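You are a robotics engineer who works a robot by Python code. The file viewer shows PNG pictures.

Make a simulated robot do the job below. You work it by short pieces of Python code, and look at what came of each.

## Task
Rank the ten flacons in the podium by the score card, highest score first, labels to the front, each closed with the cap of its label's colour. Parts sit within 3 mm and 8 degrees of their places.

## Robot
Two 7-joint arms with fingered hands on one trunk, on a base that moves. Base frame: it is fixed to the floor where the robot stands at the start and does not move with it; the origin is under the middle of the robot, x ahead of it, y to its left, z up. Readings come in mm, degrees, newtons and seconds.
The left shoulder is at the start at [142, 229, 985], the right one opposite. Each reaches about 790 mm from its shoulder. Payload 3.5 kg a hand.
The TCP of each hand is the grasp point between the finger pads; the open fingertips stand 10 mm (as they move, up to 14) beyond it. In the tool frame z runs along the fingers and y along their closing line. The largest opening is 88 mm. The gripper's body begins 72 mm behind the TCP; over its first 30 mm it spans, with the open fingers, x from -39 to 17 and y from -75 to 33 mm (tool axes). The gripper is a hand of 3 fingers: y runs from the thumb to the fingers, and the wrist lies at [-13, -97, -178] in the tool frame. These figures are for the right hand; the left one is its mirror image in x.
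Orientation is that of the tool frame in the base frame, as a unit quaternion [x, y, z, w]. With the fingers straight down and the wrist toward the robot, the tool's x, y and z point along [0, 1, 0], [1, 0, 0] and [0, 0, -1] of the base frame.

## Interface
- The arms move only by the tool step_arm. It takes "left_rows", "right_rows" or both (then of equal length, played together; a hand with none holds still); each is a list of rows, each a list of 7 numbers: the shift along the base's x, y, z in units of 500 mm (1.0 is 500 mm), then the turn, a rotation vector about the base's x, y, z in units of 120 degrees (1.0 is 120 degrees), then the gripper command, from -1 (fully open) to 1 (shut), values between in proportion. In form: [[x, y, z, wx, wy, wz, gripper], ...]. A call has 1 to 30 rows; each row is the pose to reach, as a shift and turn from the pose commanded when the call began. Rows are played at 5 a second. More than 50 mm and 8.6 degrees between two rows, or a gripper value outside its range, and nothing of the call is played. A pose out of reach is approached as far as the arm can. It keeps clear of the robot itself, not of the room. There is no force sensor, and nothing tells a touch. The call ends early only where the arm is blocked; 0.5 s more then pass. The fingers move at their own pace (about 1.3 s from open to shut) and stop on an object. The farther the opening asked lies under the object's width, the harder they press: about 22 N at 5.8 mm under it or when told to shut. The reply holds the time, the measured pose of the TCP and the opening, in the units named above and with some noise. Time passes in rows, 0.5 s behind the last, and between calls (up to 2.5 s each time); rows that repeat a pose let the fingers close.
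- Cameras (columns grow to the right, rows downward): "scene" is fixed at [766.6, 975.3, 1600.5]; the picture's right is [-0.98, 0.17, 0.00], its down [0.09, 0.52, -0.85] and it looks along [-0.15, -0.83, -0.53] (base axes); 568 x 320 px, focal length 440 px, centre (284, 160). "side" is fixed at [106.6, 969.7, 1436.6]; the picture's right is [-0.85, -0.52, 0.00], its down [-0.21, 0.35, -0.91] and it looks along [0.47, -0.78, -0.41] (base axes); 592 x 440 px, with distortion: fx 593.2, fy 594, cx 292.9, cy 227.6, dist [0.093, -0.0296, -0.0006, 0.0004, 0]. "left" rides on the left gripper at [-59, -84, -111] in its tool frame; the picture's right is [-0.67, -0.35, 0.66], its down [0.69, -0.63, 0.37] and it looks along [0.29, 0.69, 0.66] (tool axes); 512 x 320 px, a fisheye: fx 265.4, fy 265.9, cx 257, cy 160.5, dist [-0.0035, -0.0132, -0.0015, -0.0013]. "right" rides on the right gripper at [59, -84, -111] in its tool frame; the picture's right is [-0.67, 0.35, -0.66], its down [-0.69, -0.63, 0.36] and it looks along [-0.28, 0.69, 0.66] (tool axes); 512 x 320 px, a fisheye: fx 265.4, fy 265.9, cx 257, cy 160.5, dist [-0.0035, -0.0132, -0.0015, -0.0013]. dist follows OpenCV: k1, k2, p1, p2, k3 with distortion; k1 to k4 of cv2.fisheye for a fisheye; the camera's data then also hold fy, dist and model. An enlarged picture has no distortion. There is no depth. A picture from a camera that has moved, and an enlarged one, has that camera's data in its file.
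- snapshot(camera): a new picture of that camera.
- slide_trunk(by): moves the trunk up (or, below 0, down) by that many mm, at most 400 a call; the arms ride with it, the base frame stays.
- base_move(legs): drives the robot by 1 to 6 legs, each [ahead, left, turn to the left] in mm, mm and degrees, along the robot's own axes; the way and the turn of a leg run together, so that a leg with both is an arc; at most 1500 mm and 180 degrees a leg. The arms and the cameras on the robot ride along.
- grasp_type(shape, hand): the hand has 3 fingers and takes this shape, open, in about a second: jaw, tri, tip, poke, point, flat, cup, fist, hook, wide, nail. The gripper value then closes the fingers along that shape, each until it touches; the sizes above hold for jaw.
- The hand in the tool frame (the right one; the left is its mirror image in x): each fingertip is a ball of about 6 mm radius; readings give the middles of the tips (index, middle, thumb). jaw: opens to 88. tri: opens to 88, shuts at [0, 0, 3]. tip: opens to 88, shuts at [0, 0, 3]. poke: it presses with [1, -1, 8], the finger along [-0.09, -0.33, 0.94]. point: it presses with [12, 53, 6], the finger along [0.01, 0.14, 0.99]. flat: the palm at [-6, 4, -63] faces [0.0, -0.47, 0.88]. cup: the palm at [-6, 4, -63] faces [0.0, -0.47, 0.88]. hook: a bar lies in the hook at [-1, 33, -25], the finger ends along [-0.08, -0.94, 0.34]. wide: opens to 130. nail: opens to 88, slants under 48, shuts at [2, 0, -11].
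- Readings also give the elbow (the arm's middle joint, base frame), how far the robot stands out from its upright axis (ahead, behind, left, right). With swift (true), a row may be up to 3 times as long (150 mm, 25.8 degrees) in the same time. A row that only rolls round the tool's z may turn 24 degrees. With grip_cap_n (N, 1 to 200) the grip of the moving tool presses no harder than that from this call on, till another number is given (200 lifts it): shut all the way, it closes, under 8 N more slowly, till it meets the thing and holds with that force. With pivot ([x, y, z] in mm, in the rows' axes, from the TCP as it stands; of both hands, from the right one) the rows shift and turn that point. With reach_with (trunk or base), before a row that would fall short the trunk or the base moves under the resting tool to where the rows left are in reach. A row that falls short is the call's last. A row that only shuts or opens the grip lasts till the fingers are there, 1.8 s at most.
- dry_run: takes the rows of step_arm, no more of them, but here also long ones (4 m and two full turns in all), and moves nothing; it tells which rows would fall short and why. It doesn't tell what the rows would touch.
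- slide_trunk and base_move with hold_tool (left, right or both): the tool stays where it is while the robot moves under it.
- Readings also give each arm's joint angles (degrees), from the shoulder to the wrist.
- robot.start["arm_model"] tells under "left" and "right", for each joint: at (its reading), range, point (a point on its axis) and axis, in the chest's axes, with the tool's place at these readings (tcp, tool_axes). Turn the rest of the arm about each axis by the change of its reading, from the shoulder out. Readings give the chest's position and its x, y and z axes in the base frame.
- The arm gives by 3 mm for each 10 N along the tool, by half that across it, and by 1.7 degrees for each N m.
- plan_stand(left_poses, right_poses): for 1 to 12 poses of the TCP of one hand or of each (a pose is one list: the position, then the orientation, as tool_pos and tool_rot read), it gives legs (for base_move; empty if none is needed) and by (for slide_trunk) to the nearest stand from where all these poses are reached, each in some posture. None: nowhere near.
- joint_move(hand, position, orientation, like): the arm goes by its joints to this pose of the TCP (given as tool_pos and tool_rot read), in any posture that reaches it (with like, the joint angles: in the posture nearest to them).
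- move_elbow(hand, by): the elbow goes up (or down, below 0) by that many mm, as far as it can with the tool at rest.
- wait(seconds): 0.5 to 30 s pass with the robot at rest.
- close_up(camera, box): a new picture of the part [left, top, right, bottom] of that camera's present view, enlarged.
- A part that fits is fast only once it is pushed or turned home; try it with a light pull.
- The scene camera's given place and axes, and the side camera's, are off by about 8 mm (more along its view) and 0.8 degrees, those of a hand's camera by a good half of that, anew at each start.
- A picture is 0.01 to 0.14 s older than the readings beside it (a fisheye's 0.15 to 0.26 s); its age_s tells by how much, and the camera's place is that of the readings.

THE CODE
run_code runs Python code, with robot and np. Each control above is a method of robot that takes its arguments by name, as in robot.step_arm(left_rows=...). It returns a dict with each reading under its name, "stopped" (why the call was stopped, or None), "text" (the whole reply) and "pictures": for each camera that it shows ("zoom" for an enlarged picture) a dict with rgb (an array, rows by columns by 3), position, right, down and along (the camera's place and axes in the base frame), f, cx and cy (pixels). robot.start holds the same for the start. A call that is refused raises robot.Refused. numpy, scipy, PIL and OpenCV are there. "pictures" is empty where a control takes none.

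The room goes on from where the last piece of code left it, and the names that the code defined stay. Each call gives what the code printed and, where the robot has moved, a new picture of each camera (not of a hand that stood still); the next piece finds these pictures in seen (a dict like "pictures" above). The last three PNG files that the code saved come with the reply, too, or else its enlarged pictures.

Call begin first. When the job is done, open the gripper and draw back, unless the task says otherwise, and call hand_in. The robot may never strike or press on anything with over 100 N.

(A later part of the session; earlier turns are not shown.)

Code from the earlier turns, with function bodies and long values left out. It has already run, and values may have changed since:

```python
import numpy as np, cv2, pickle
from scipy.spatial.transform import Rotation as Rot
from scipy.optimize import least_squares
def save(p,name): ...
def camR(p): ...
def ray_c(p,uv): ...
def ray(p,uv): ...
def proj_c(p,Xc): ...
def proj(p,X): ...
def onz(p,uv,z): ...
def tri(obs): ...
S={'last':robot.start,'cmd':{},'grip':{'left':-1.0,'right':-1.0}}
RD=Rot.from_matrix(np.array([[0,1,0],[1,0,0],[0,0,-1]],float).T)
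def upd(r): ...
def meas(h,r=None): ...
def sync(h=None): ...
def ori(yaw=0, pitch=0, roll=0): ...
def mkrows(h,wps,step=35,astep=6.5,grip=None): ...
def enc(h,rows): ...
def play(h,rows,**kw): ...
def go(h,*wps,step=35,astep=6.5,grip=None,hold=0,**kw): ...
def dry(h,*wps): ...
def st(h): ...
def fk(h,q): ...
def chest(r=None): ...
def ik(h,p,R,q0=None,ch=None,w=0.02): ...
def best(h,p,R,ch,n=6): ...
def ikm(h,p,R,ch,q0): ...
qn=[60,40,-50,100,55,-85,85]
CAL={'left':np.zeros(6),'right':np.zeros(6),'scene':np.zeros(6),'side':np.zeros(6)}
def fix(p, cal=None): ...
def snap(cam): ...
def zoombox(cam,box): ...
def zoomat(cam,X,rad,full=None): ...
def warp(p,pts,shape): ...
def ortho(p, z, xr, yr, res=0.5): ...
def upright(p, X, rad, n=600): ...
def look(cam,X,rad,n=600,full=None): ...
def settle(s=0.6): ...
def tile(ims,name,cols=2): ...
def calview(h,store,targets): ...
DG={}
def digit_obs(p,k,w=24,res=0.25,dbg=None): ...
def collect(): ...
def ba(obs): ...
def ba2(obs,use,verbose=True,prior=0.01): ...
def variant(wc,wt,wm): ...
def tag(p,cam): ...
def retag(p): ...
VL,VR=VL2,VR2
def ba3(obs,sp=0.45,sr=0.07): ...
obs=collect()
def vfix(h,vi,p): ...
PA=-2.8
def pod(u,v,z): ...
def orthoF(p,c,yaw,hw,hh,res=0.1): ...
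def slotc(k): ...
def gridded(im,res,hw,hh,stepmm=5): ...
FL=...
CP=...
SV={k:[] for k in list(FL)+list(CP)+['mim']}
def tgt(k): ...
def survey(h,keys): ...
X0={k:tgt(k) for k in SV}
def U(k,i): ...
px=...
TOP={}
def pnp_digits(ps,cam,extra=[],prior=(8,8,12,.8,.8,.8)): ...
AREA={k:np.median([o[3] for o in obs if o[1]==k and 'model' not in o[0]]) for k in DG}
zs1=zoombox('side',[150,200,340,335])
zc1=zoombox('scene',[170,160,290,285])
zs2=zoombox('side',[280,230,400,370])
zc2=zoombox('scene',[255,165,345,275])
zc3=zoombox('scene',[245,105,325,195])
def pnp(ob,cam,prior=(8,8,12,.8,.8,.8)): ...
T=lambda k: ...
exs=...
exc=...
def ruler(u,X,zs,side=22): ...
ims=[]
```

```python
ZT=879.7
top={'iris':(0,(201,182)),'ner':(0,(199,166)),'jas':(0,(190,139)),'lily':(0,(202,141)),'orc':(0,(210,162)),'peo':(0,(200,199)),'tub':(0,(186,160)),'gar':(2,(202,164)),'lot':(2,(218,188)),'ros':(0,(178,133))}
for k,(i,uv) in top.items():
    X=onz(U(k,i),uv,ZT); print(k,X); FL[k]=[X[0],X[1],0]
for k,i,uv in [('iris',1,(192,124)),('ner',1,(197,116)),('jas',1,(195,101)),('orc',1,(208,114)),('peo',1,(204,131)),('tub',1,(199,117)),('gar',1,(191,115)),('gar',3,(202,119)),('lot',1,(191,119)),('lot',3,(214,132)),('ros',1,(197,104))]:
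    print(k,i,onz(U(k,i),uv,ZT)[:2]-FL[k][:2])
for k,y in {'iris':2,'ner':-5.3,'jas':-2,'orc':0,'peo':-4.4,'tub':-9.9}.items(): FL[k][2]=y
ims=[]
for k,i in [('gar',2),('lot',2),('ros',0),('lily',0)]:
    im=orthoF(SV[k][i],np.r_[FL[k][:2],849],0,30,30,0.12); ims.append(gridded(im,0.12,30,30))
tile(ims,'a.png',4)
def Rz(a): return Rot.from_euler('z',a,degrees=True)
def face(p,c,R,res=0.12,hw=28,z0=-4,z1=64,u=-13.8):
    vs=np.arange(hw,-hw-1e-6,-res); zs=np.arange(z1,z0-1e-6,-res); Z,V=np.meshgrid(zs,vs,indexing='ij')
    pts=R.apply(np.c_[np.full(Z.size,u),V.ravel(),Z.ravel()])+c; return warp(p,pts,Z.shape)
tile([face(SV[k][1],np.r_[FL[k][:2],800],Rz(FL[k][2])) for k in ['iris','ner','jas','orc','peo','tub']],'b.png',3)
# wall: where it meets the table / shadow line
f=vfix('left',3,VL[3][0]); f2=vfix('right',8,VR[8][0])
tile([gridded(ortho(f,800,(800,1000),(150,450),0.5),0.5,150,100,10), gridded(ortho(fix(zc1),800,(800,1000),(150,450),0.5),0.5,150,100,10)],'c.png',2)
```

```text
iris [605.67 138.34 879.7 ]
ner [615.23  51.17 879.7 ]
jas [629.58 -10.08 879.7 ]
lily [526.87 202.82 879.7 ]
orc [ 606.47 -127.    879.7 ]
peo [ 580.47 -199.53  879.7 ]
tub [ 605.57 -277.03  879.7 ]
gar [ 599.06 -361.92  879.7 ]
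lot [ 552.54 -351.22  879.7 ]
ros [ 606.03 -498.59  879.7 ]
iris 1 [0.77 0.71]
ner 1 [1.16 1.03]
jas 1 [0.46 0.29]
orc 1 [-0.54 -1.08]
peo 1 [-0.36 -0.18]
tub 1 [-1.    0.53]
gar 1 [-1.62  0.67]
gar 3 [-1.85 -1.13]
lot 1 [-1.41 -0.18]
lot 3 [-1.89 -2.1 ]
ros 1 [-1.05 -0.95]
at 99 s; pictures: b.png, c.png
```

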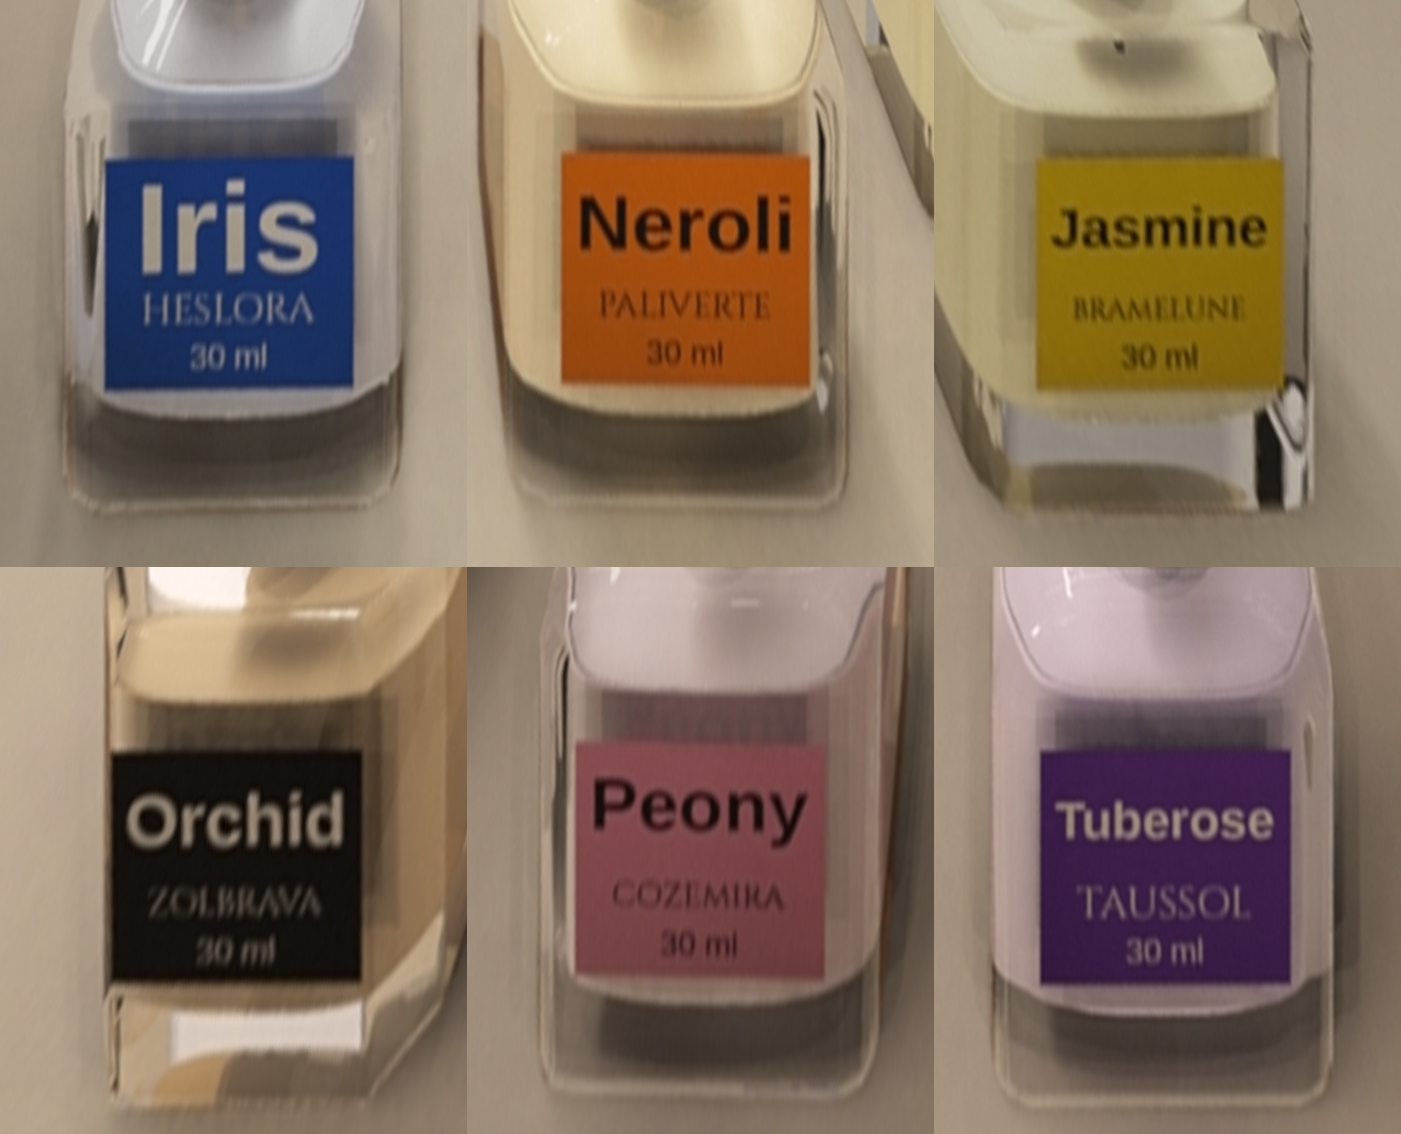

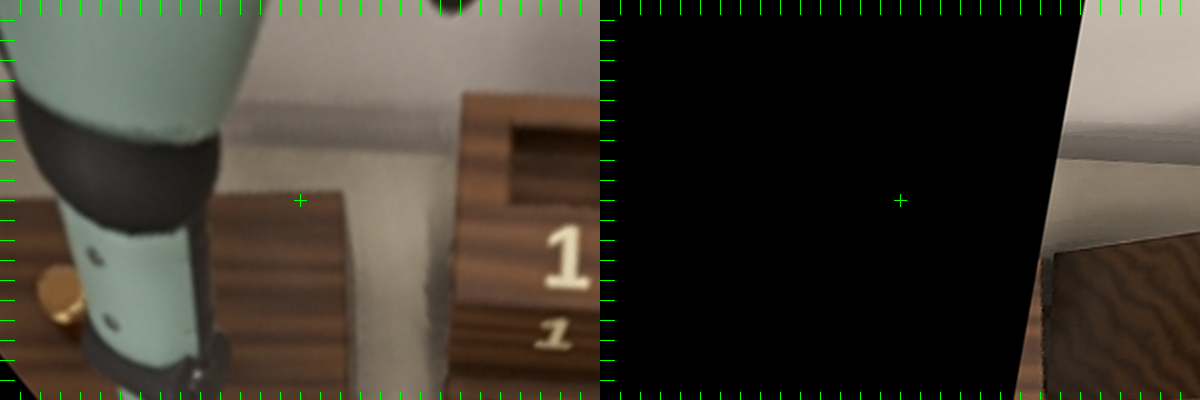

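```python
ims=[]
for k,i in [('gar',2),('lot',2),('ros',0),('lily',0)]:
    im=orthoF(SV[k][i],np.r_[FL[k][:2],849],0,30,30,0.12); ims.append(gridded(im,0.12,30,30))
tile(ims,'a.png',4)
c1,C1=chest(); print(c1,S['last']['robot x, y, heading'])
def wori(h,yaw,tilt):  # grip across the width, hand leaning toward the label side by tilt
    return Rz(yaw)*Rot.from_euler('y',-tilt,degrees=True)*Rz(90 if h=='right' else -90)*RD
def chk(h,p,R,d=(0,0,0),name=''):
    ch=(c1+d,C1); b=None
    for q0 in (qn,[60,60,-70,90,80,-70,20],[30,80,-30,100,60,-40,-20]):
        q,e,m=ikm(h,p,R,ch,q0)
        if b is None or e-m*0.05<b[1]-b[2]*0.05: b=(q,e,m)
    q,e,m=b; print(name,h,np.round(p),q.round(0),'err',round(e,1),'margin',round(m),(C1@fk(h,q)[2][3]+ch[0]).round(0))
for k in range(1,6):
    for h in ('left','right'): chk(h,slotc(k)+[0,0,60],ori(PA),name=k)
for k in range(6,11):
    for h in ('left','right'): chk(h,slotc(k)+[0,0,26],wori(h,PA,12),name=k)
for k in ['orc','ner','lot','peo']:
    for h in ('left','right'): chk(h,np.r_[FL[k][:2],840],wori(h,FL[k][2],12),name=k)
for k,h in [('tub','right'),('ros','right'),('gar','right'),('jas','left'),('jas','right'),('iris','left'),('iris','right')]: chk(h,np.r_[FL[k][:2],840],ori(FL[k][2]),name=k)
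```

```text
[ 153.4   68.8 1201.1] [152.4, 72.9, -0.1]
1 left [846. 184. 951.] [ 75.  25. -53.  50.  65. -71.  57.] err 0.0 margin 48 [ 499.  342. 1133.]
1 right [846. 184. 951.] [ 94.  -9. -86.  11.  83. -55.  69.] err 40.7 margin 9 [ 465.   -6. 1169.]
2 left [843. 110. 951.] [ 82.  15. -60.  40.  67. -69.  61.] err 0.0 margin 38 [ 505.  281. 1149.]
2 right [843. 110. 951.] [ 93.  -4. -85.  11.  87. -58.  62.] err 10.3 margin 9 [ 479.  -31. 1171.]
3 left [839.  36. 951.] [ 92.  -3. -81.  11.  87. -57.  53.] err 4.0 margin 9 [ 481.  177. 1171.]
3 right [839.  36. 951.] [ 82.  14. -62.  40.  65. -72.  71.] err 0.0 margin 37 [ 505. -133. 1151.]
4 left [835. -37. 951.] [ 94.  -8. -88.  11.  88. -54.  62.] err 28.5 margin 9 [ 466.  149. 1169.]
4 right [835. -37. 951.] [ 75.  26. -55.  55.  64. -76.  69.] err 0.0 margin 49 [ 500. -206. 1132.]
5 left [ 832. -111.  951.] [ 95. -14. -88.  11.  83. -51.  69.] err 58.8 margin 9 [ 450.  126. 1167.]
5 right [ 832. -111.  951.] [ 69.  35. -52.  62.  66. -76.  64.] err 0.0 margin 58 [ 485. -261. 1125.]
6 left [769. 188. 863.] [ 63.  25. -40.  43. 110. -79. -63.] err 0.0 margin 41 [ 475.  364. 1078.]
6 right [769. 188. 863.] [ 83.  -5. -76.  11. 130. -51. -63.] err 17.9 margin 9 [ 470.  -38. 1125.]
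7 left [765. 114. 863.] [ 66.  17. -40.  40. 104. -75. -59.] err 0.0 margin 38 [ 481.  318. 1079.]
7 right [765. 114. 863.] [ 72.   5. -41.  29.  95. -65. -54.] err 0.0 margin 27 [ 483. -107. 1094.]
8 left [761.  40. 863.] [ 71.   5. -36.  27.  96. -71. -60.] err 0.0 margin 25 [ 483.  250. 1094.]
8 right [761.  40. 863.] [ 65.  19. -46.  47. 101. -68. -49.] err 0.0 margin 42 [ 480. -188. 1075.]
9 left [758. -34. 863.] [ 82.  -4. -73.  11. 133. -57. -69.] err 12.1 margin 9 [ 473.  184. 1124.]
9 right [758. -34. 863.] [ 59.  28. -42.  55. 104. -72. -51.] err 0.0 margin 51 [ 465. -242. 1066.]
10 left [ 754. -107.  863.] [ 85. -10. -82.  11. 135. -47. -65.] err 35.7 margin 9 [ 457.  154. 1125.]
10 right [ 754. -107.  863.] [ 55.  34. -36.  56. 108. -79. -56.] err 0.0 margin 54 [ 449. -279. 1061.]
orc left [ 606. -127.  840.] [ 72.   2. -76.  60.  81. -47. -11.] err 0.0 margin 25 [ 471.  227. 1081.]
orc right [ 606. -127.  840.] [ 30.  50. -34.  99. 101. -72. -44.] err 0.0 margin 45 [ 339. -377. 1028.]
ner left [615.  51. 840.] [ 55.  29. -61.  87.  87. -60. -26.] err 0.0 margin 52 [ 446.  391. 1041.]
ner right [615.  51. 840.] [ 48.  34. -56.  95.  77. -62. -13.] err 0.0 margin 49 [ 423. -282. 1026.]
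lot left [ 553. -351.  840.] [ 85. -22. -90.  39.  79. -25.   0.] err 88.8 margin 1 [ 417.  108. 1115.]
lot right [ 553. -351.  840.] [ 10.  65. -11.  85. 129. -86. -75.] err 0.0 margin 35 [ 245. -439. 1068.]
peo left [ 580. -200.  840.] [ 78. -14. -78.  38.  93. -44. -24.] err 0.0 margin 9 [ 439.  145. 1097.]
peo right [ 580. -200.  840.] [ 20.  59. -27. 102. 106. -69. -49.] err 0.0 margin 42 [ 289. -414. 1046.]
tub right [ 606. -277.  840.] [ 14.  60. -25. 112.  49. -75.  74.] err 0.0 margin 32 [ 263. -420. 1042.]
ros right [ 606. -499.  840.] [  7.  67.  -7.  76.  89. -51.   2.] err 0.0 margin 68 [ 236. -445. 1079.]
gar right [ 599. -362.  840.] [ 16.  80. -38. 103.  58. -41.  53.] err 0.0 margin 41 [ 256. -461. 1138.]
jas left [630. -10. 840.] [ 60.   9. -69.  82.  48. -99. 110.] err 0.0 margin 32 [ 454.  282. 1034.]
jas right [630. -10. 840.] [  35.   24.  -45.  104.   40. -104.   91.] err 0.0 margin 40 [ 375. -254.  967.]
iris left [606. 138. 840.] [  32.   21.  -44.  108.   38. -108.   92.] err 0.0 margin 36 [355. 381. 951.]
iris right [606. 138. 840.] [  58.   12.  -70.   89.   49. -104.  115.] err 0.0 margin 35 [ 452. -159. 1028.]
at 99 s; pictures: none, as the robot has not moved
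```

```python
tile(ims,'a.png',2)
go('right',((540,-330,1060),ori()),((620,-60,1040),ori()))
def setgrip(h,g,**kw):
    p,R=S['cmd'][h]; return play(h,[(p,R,g)]*2,**kw)
for g in (-0.5,0,0.3,0.6):
    r=setgrip('right',g); r=settle(); print(g,r['right_finger_gap'],r['right_fingertips'])
r=setgrip('right',0.0); r=settle()
f=snap('right'); tp,tR=meas('right')
def drawtips(u,h):
    tp,tR=meas(h); im=np.ascontiguousarray(u['rgb'].copy())
    for t in S['last'][h+'_fingertips']:
        X=tp+tR.apply(t); c=proj(u,X)[0]; rr=6*u['f']/np.linalg.norm(X-u['position'])
        cv2.circle(im,(int(c[0]),int(c[1])),int(rr),(255,0,0),1)
    return im
u1=look('right',tp,50,600,f); u2=look('scene',tp+[0,0,40],100,600); u3=look('side',tp+[0,0,40],100,600)
tile([drawtips(u,'right') for u in (u1,u2,u3)],'b.png',3); st('right')
```

```text
-0.5 65.3 [[4.5, 39.0, 2.9], [-8.4, 39.5, 2.9], [0.0, -39.6, 3.7]]
0 43.3 [[4.7, 28.7, 2.7], [-8.7, 27.7, 2.9], [0.4, -27.8, 1.8]]
0.3 29.3 [[5.1, 21.2, 3.7], [-9.0, 22.6, 3.4], [-0.1, -22.2, 1.9]]
0.6 17.6 [[4.5, 14.9, 3.3], [-9.0, 15.2, 2.6], [0.4, -15.7, 2.7]]
right pos [ 622.3  -61.5 1037.5] err [ 2.3 -1.5 -2.5] rot err [-0.08  0.24 -0.08] gap 43.4 q [  82.   61.  -70.  125.   86. -100.  115.] elbow [ 449. -353. 1230.]
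at 112 s; pictures: scene, right, side, a.png, b.png
```

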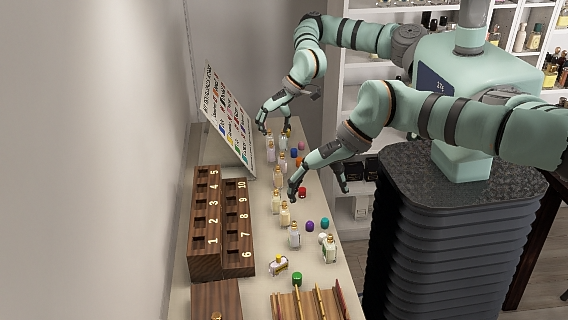

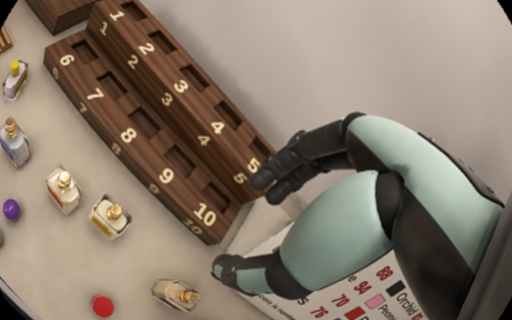

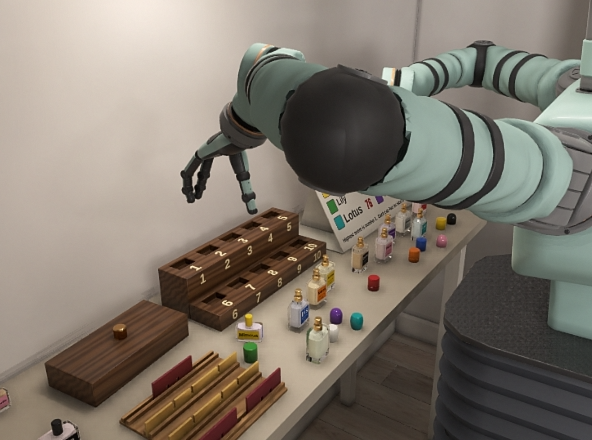

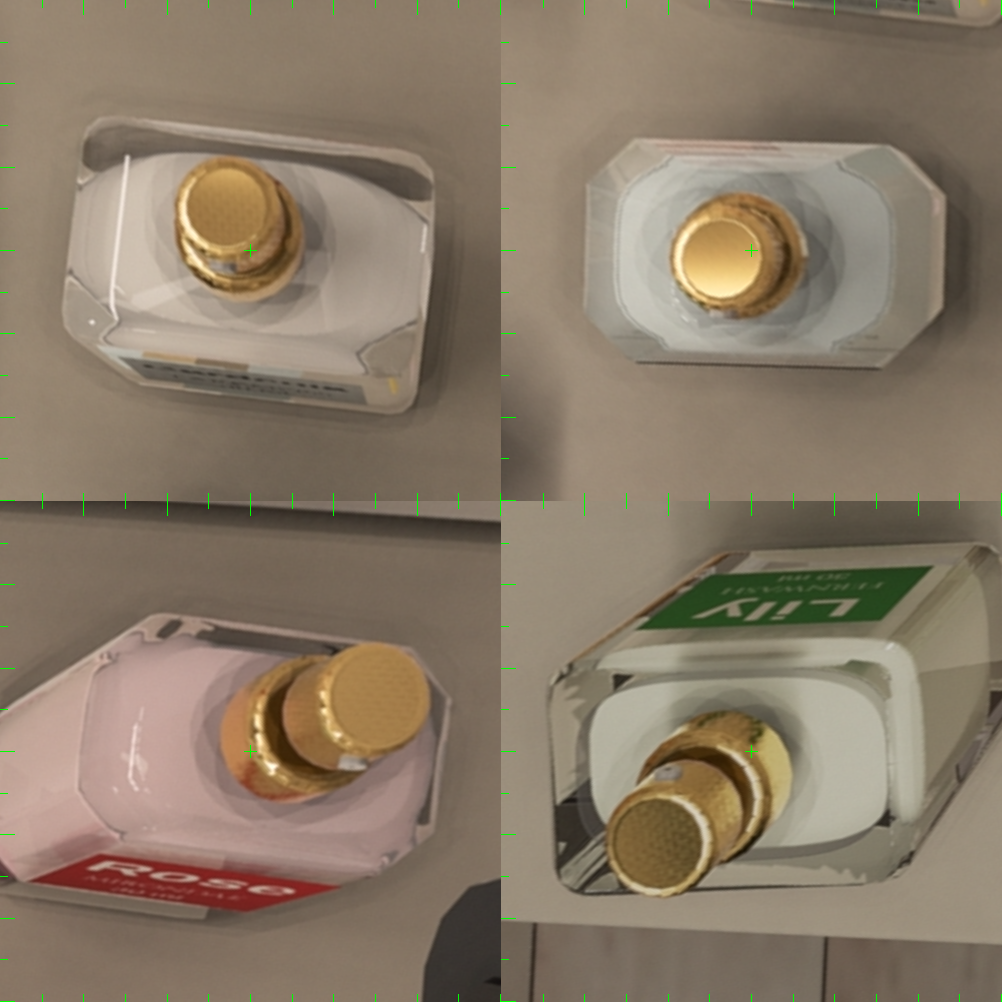

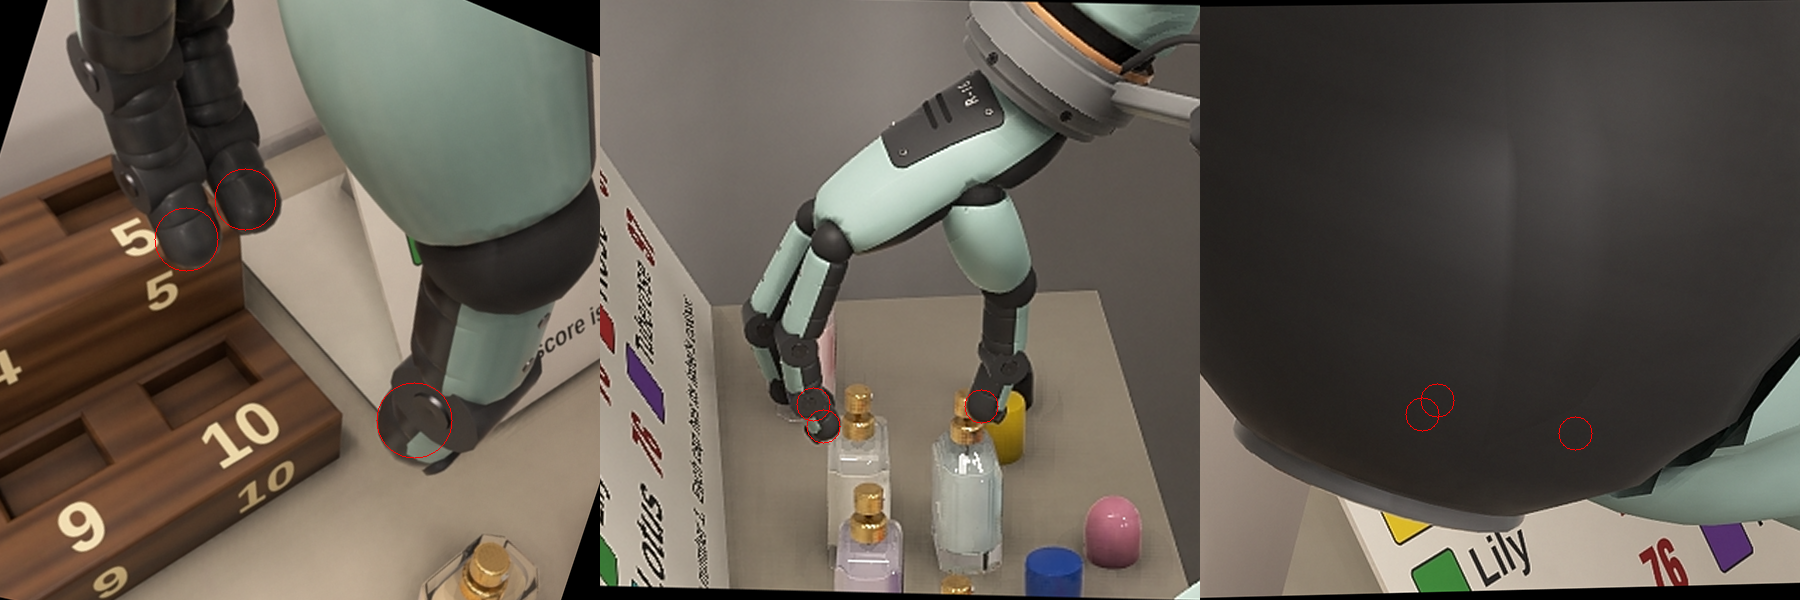

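```python
for k,y in {'gar':-6.1,'lot':-1.4,'ros':-7,'lily':182.5}.items(): FL[k][2]=y
lib4 = r'''
FM={'u':13.85,'lw':14.9,'z0':15.0,'z1':42.7,'rs':6.25,'rc':7.75,'zt':79.7,'zc':56.5}
def fl_samples(c,R,o,M=None,label=True,neck=True):
    M=M or FM; oc=R.inv().apply(o-c); P=[];T=[];N=[];K=[]
    def add(p,t,n,k): P.append(p);T.append(t);N.append(n);K.append(k)
    if label and oc[0]<-M['u']-0.12*np.linalg.norm(oc):
        for s in np.linspace(-1,1,14)*0.9:
            add([-M['u'],s*M['lw'],M['z0']],[0,1,0],[0,0,-1],0); add([-M['u'],s*M['lw'],M['z1']],[0,1,0],[0,0,1],0)
            z=(M['z0']+M['z1'])/2+s*(M['z1']-M['z0'])/2
            add([-M['u'],M['lw'],z],[0,0,1],[0,1,0],0); add([-M['u'],-M['lw'],z],[0,0,1],[0,-1,0],0)
    if neck:
        a=np.arctan2(oc[1],oc[0]); e=lambda t: np.array([np.cos(t),np.sin(t),0])
        for sg in(-1,1):
            for z in np.linspace(M['zt']-8.5,M['zt']-1.5,4): add(e(a+sg*np.pi/2)*M['rs']+[0,0,z],[0,0,1],e(a+sg*np.pi/2),1)
            for z in np.linspace(M['zc']+1,M['zc']+6.5,4): add(e(a+sg*np.pi/2)*M['rc']+[0,0,z],[0,0,1],e(a+sg*np.pi/2),1)
        for t in np.linspace(-1.2,1.2,9):
            add(e(a+np.pi+t)*(M['rs']-0.25)+[0,0,M['zt']-0.25],e(a+np.pi+t+np.pi/2),e(a+np.pi+t)+[0,0,1],1)
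            add(e(a+t)*M['rc']+[0,0,M['zc']],e(a+t+np.pi/2),e(a+t)-[0,0,1],1)
    return np.array(P,float),np.array(T,float),np.array(N,float),np.array(K)
def labim(p):
    if 'lab' not in p: p['lab']=cv2.GaussianBlur(cv2.cvtColor(np.asarray(p['rgb']).astype(np.float32)/255,cv2.COLOR_RGB2Lab),(0,0),1.0)
    return p['lab']
def sample(p,uv):
    sh=uv.shape[:-1]; uv=uv.reshape(-1,1,2).astype(np.float32)
    return cv2.remap(labim(p),uv[...,0],uv[...,1],cv2.INTER_LINEAR,borderMode=cv2.BORDER_REPLICATE).reshape(sh+(3,))
def edges(p,c,R,P,T,N,cols,rng,mask=None):
    X=R.apply(P)+c; uv=proj(p,X); t=proj(p,X+R.apply(T)*0.3)-uv; t/=np.linalg.norm(t,axis=1,keepdims=True)
    n=np.c_[-t[:,1],t[:,0]]; sg=np.sign((n*(proj(p,X+R.apply(N)*0.3)-uv)).sum(1)); n*=sg[:,None]
    pxmm=np.linalg.norm(proj(p,X+np.cross(X-p['position'],R.apply(T))/np.linalg.norm(np.cross(X-p['position'],R.apply(T)),axis=1,keepdims=True))-uv,axis=1)
    s=np.arange(-rng-0.6,rng+0.601,0.05)
    pr=np.mean([sample(p,uv[:,None]+n[:,None]*(s[None,:,None]*pxmm[:,None,None])+t[:,None]*(k*pxmm[:,None,None])) for k in(-0.4,0,0.4)],0)
    w=6; out=[]
    H,W=p['rgb'].shape[:2]
    for i in range(len(P)):
        if cols[i] is None: g=np.linalg.norm(pr[i,2*w:]-pr[i,:-2*w],axis=1); g=np.sqrt(g)*5
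        else:
            d=np.linalg.norm((pr[i]-cols[i])*[0.6,1,1],axis=1); g=(d[2*w:]-d[:-2*w])*np.exp(-(d[:-2*w]/22)**2)
        ss=s[w:-w]; sc=g*np.exp(-0.5*(ss/(rng*0.9))**2); j=np.argmax(sc)
        j0,j1=max(0,j-5),min(len(g),j+6); ww=np.maximum(g[j0:j1]-0.7*g[j],0)+1e-9; off=(ww*ss[j0:j1]).sum()/ww.sum()
        ok=g[j]>(5 if cols[i] is not None else 14) and 3<uv[i,0]<W-3 and 3<uv[i,1]<H-3 and (mask is None or not mask(X[i]))
        out.append((uv[i]+n[i]*off*pxmm[i],n[i],pxmm[i],ok))
    return [np.array(a) for a in zip(*out)]
def seg_dist(o,X,a,b):
    ts=np.linspace(0,1,12)[:,None]; Q=a+(b-a)*ts; d=(X-o)/np.linalg.norm(X-o); l=(Q-o)@d
    dd=np.linalg.norm(Q-o-l[:,None]*d,axis=1); dd[l>np.linalg.norm(X-o)+5]=99; return dd.min()
def handmask(p,h,tool=None):
    tp,tR=tool or meas(h); tips=np.array(S['last'][h+'_fingertips']); m=1 if h=='right' else -1; o=np.array(p['position'])
    segs=[(tips[2],tips[2]+[0,-9,-12],9),(tips[2]+[0,-9,-12],[0,-40,-40],12),([0,-38,-42],[0,-28,-70],16),(tips[0],tips[0]+[2*m,10,-22],8),(tips[1],tips[1]+[-2*m,10,-22],8)]
    segs=[(tp+tR.apply(np.array(a,float)),tp+tR.apply(np.array(b,float)),r) for a,b,r in segs]
    return lambda X: any(seg_dist(o,X,a,b)<r for a,b,r in segs)
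def label_col(p,c,R):
    pts=np.array([[-FM['u'],v,z] for v in np.linspace(-12,12,13) for z in np.linspace(FM['z0']+3,FM['z0']+12,7)])
    return np.median(sample(p,proj(p,R.apply(pts)+c)),0)
def fitpose(ps,c0,R0,sampler,sig=(2,2,2,3,3,4),rngs=(2.5,1.5,0.8,0.5),masks=None):
    # sig: prior sd of the shift (object axes, mm) and turn (object axes, deg)
    x=np.zeros(6); sig=np.array(sig,float); c0=np.array(c0,float)
    pose=lambda x:(c0+R0.apply(x[:3]),R0*Rot.from_rotvec(np.radians(x[3:])))
    for rg in rngs:
        c,R=pose(x); D=[]
        for i,p in enumerate(ps):
            P,T,N,cols,wt=sampler(p,c,R); q,n,pm,ok=edges(p,c,R,P,T,N,cols,rg,masks[i] if masks else None)
            D.append((p,P[ok],q[ok],n[ok],pm[ok],wt[ok]))
        def res(x):
            c,R=pose(x); return np.concatenate([((proj(p,R.apply(P)+c)-q)*n).sum(1)/pm*wt for p,P,q,n,pm,wt in D if len(P)])
        sc=max(0.12,rg*0.2)
        def f(x):
            r=res(x)/sc; return np.r_[np.sign(r)*np.sqrt(np.log1p(r**2))*0.6,x/sig]
        x=least_squares(f,x).x
    r=res(x); c,R=pose(x)
    return {'c':c,'R':R,'x':x,'n':len(r),'inl':int((np.abs(r)<0.25).sum()),'med':np.median(np.abs(r)),'D':D}
def fl_sampler(p,c,R):
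    P,T,N,K=fl_samples(c,R,np.array(p['position'])); lc=label_col(p,c,R)
    return P,T,N,[lc if k==0 else None for k in K],np.where(K==0,1,0.7)
def poly(im,u,X,col,closed=True):
    cv2.polylines(im,[np.round(proj(u,X)*16).astype(np.int32)],closed,col,1,cv2.LINE_AA,4)
def circ(r,z,n=40): t=np.linspace(0,2*np.pi,n,endpoint=False); return np.c_[r*np.cos(t),r*np.sin(t),np.full(n,z)]
def rect(a,b,z): return np.array([[a,b,z],[a,-b,z],[-a,-b,z],[-a,b,z]],float)
def draw_fl(u,c,R,im=None,col=(0,255,255)):
    im=np.ascontiguousarray(u['rgb'].copy()) if im is None else im; M=FM
    for X in ([[-M['u'],M['lw'],M['z0']],[-M['u'],-M['lw'],M['z0']],[-M['u'],-M['lw'],M['z1']],[-M['u'],M['lw'],M['z1']]],circ(M['rs'],M['zt']-0.5),circ(M['rc'],M['zc']),rect(13.75,21.15,0)):
        poly(im,u,R.apply(np.array(X,float))+c,col)
    return im
def rep(F,name=''):
    R=F['R']; print(name,'c',F['c'],'yaw/tilt',R.as_euler('ZYX',degrees=True),'x',F['x'],'n',F['n'],F['inl'],'med',round(F['med'],2))
'''
open('lib4.py','w').write(lib4); exec(lib4)
ims=[]
for k,i in [('iris',1),('ner',1),('jas',1),('orc',1),('peo',1),('tub',1),('gar',3),('lot',3),('ros',1)]:
    p=SV[k][i]; F=fitpose([p],np.r_[FL[k][:2],800],Rz(FL[k][2]),fl_sampler,sig=(2,2,2,0.1,0.1,3)); rep(F,k)
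    u=upright(p,np.r_[FL[k][:2],845],42,600); ims.append(draw_fl(u,F['c'],F['R']))
tile(ims,'a.png',3)
```

```text
iris c [606.17 139.05 801.58] yaw/tilt [2.49 0.05 0.01] x [0.53 0.69 1.58 0.01 0.05 0.49] n 84 81 med 0.04
ner c [616.66  52.27 800.74] yaw/tilt [-5.86  0.02 -0.  ] x [ 1.32  1.23  0.74 -0.    0.02 -0.56] n 83 82 med 0.03
jas c [630.91 -10.19 800.42] yaw/tilt [-2.13  0.    0.03] x [ 1.34 -0.06  0.42  0.03  0.   -0.13] n 86 86 med 0.03
orc c [ 606.09 -127.54  800.12] yaw/tilt [0.38 0.02 0.03] x [-0.38 -0.54  0.12  0.03  0.02  0.38] n 81 81 med 0.03
peo c [ 579.78 -199.75  801.77] yaw/tilt [-4.74  0.07  0.02] x [-0.67 -0.27  1.77  0.02  0.07 -0.34] n 82 81 med 0.05
tub c [ 604.97 -276.53  800.6 ] yaw/tilt [-9.81  0.06  0.02] x [-0.68  0.39  0.6   0.02  0.06  0.09] n 83 81 med 0.03
gar c [ 598.16 -361.73  799.98] yaw/tilt [-7.08  0.01  0.01] x [-0.91  0.09 -0.02  0.01  0.01 -0.98] n 30 29 med 0.03
lot c [ 551.33 -352.61  800.51] yaw/tilt [-1.04  0.07  0.  ] x [-1.18 -1.42  0.51  0.    0.07  0.36] n 71 70 med 0.06
ros c [ 605.14 -499.52  801.22] yaw/tilt [-7.67  0.03  0.01] x [-0.78 -1.03  1.22  0.01  0.03 -0.67] n 85 85 med 0.03
at 112 s; pictures: a.png
```

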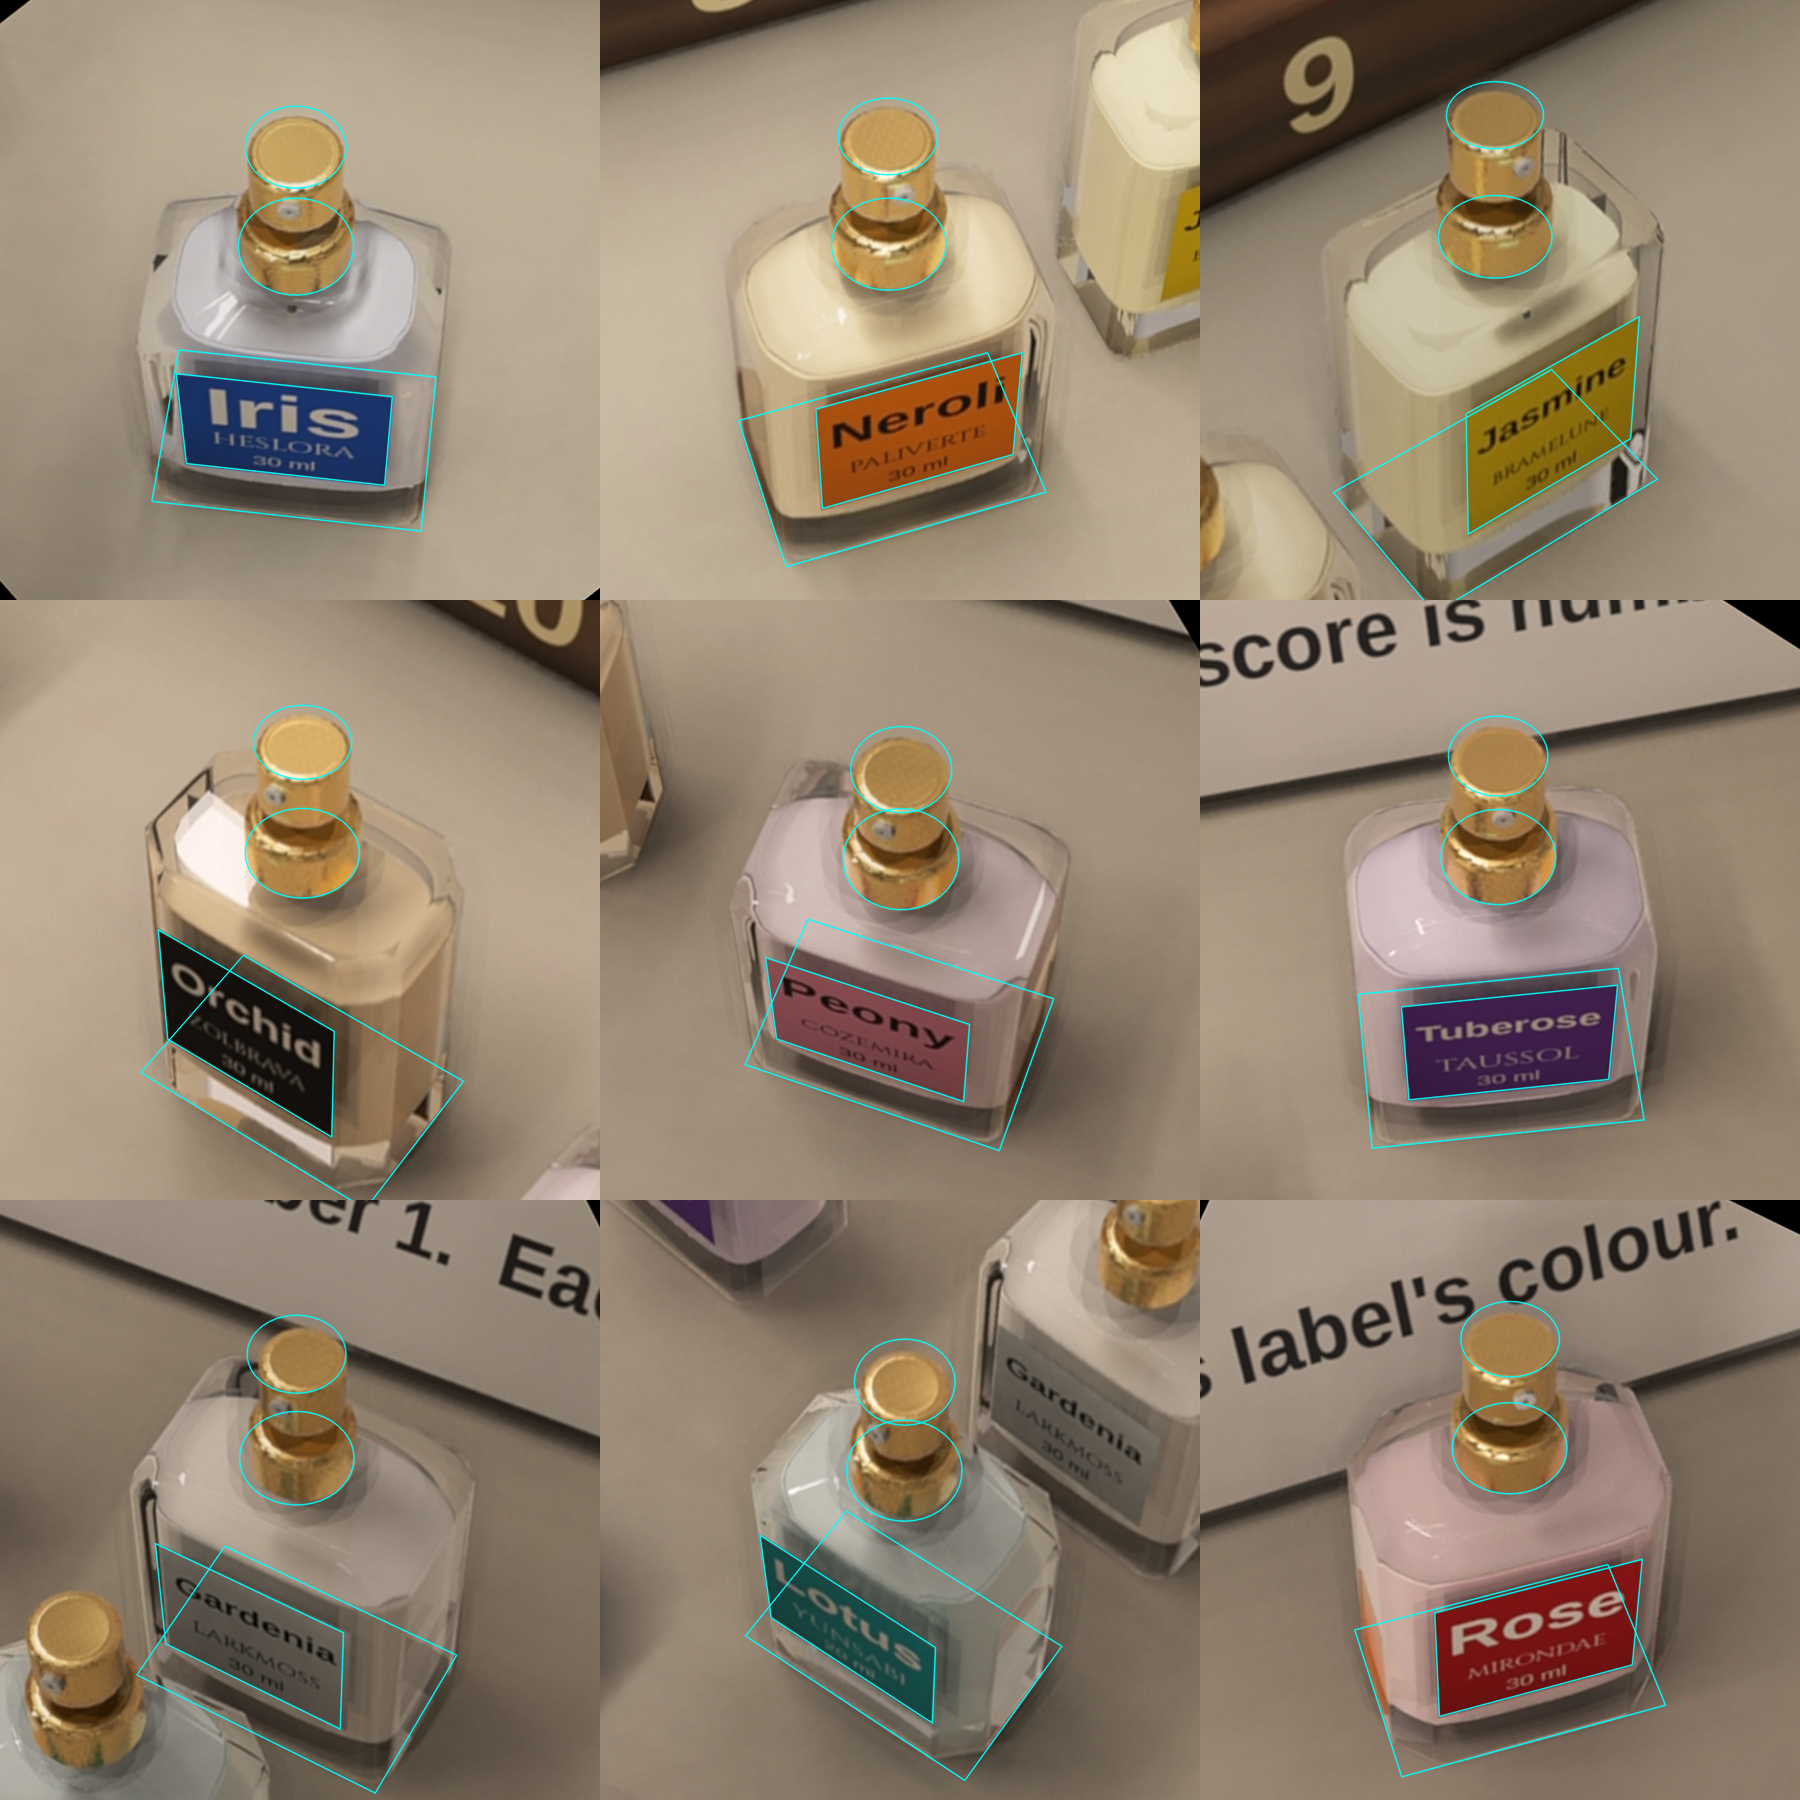

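```python
FM.update(zt=78.2,rs=6.0)
views=[(k,SV[k][i]) for k,i in [('iris',1),('ner',1),('jas',1),('orc',1),('peo',1),('tub',1),('lot',3),('lot',1),('ros',1),('lily',0)]]
for k in ['iris','orc','ner']:
    views.append((k,zoomat('side',np.r_[FL[k][:2],840],52)))
keys=['u','lw','z1','rs','rc','zt','zc']
for it in range(3):
    Fs=[fitpose([p],np.r_[FL[k][:2],800.8],Rz(FL[k][2]),fl_sampler,sig=(1,1,0.7,0.1,0.1,3)) for k,p in views]
    DD=[]
    for (k,p),F in zip(views,Fs):
        P,T,N,cols,wt=fl_sampler(p,F['c'],F['R']); q,n,pm,ok=edges(p,F['c'],F['R'],P,T,N,cols,0.7); DD.append((p,F,q,n,pm,ok))
    def f(x):
        M=dict(FM); M.update(zip(keys,x[:7])); r=[]
        for j,(p,F,q,n,pm,ok) in enumerate(DD):
            d=x[7+4*j:11+4*j]; c=F['c']+d[:3]; R=Rz(d[3])*F['R']
            P=fl_samples(F['c'],F['R'],np.array(p['position']),M)[0]
            r.append((((proj(p,R.apply(P)+c)-q)*n).sum(1)/pm)[ok]/0.1); r.append((c-np.r_[FL[views[j][0]][:2],800.8])/1.0)
        return np.concatenate(r)
    s=least_squares(f,np.r_[[FM[k] for k in keys],np.zeros(4*len(DD))],loss='cauchy'); FM.update(zip(keys,s.x[:7])); print({k:round(v,2) for k,v in FM.items()})
for (k,p),F in zip(views,Fs): rep(F,k)
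tile([draw_fl(upright(views[j][1],Fs[j]['c']+[0,0,42],48,800),Fs[j]['c'],Fs[j]['R']) for j in (10,11,1,3)],'a.png',2)
```

```text
{'u': np.float64(13.8), 'lw': np.float64(14.93), 'z0': 15.0, 'z1': np.float64(42.84), 'rs': np.float64(5.97), 'rc': np.float64(7.7), 'zt': np.float64(78.24), 'zc': np.float64(56.72)}
{'u': np.float64(13.79), 'lw': np.float64(14.94), 'z0': 15.0, 'z1': np.float64(42.87), 'rs': np.float64(5.97), 'rc': np.float64(7.68), 'zt': np.float64(78.23), 'zc': np.float64(56.77)}
{'u': np.float64(13.8), 'lw': np.float64(14.94), 'z0': 15.0, 'z1': np.float64(42.87), 'rs': np.float64(5.96), 'rc': np.float64(7.67), 'zt': np.float64(78.23), 'zc': np.float64(56.78)}
iris c [606.34 139.07 801.09] yaw/tilt [2.42 0.03 0.01] x [0.7  0.71 0.29 0.01 0.03 0.42] n 88 88 med 0.02
ner c [616.61  52.3  800.67] yaw/tilt [-5.74 -0.02 -0.  ] x [ 1.27  1.25 -0.13 -0.   -0.02 -0.44] n 90 90 med 0.01
jas c [630.55  -9.86 800.85] yaw/tilt [-1.85 -0.01  0.  ] x [ 0.96  0.25  0.05  0.   -0.01  0.15] n 90 90 med 0.01
orc c [ 605.92 -127.67  800.3 ] yaw/tilt [ 0.21 -0.02  0.05] x [-0.55 -0.68 -0.5   0.05 -0.02  0.21] n 89 89 med 0.02
peo c [ 580.01 -199.67  801.01] yaw/tilt [-4.77  0.05  0.03] x [-0.44 -0.17  0.21  0.03  0.05 -0.37] n 88 88 med 0.03
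tub c [ 605.05 -276.56  800.3 ] yaw/tilt [-9.79  0.01  0.02] x [-0.59  0.38 -0.5   0.02  0.01  0.11] n 89 89 med 0.03
lot c [ 551.44 -352.5   799.99] yaw/tilt [-1.08  0.03  0.01] x [-1.07 -1.31 -0.81  0.01  0.03  0.32] n 86 86 med 0.06
lot c [ 551.58 -351.94  800.74] yaw/tilt [-1.65  0.06 -0.02] x [-0.95 -0.75 -0.06 -0.02  0.06 -0.25] n 89 89 med 0.07
ros c [ 605.42 -499.65  800.59] yaw/tilt [-7.6  -0.02  0.01] x [-0.48 -1.13 -0.21  0.01 -0.02 -0.6 ] n 90 90 med 0.02
lily c [526.94 203.12 801.31] yaw/tilt [-177.84    0.05   -0.02] x [-0.08 -0.3   0.51 -0.02  0.05 -0.34] n 89 88 med 0.03
iris c [606.02 138.37 800.85] yaw/tilt [ 2.45 -0.    0.  ] x [ 0.35  0.02  0.05  0.   -0.    0.45] n 88 88 med 0.01
orc c [ 605.84 -127.77  801.34] yaw/tilt [ 0.35 -0.02  0.03] x [-0.63 -0.77  0.54  0.03 -0.02  0.35] n 90 89 med 0.02
ner c [616.25  51.66 800.81] yaw/tilt [-5.67 -0.    0.  ] x [ 0.97  0.58  0.01  0.   -0.   -0.37] n 90 90 med 0.02
at 112 s; pictures: a.png
```

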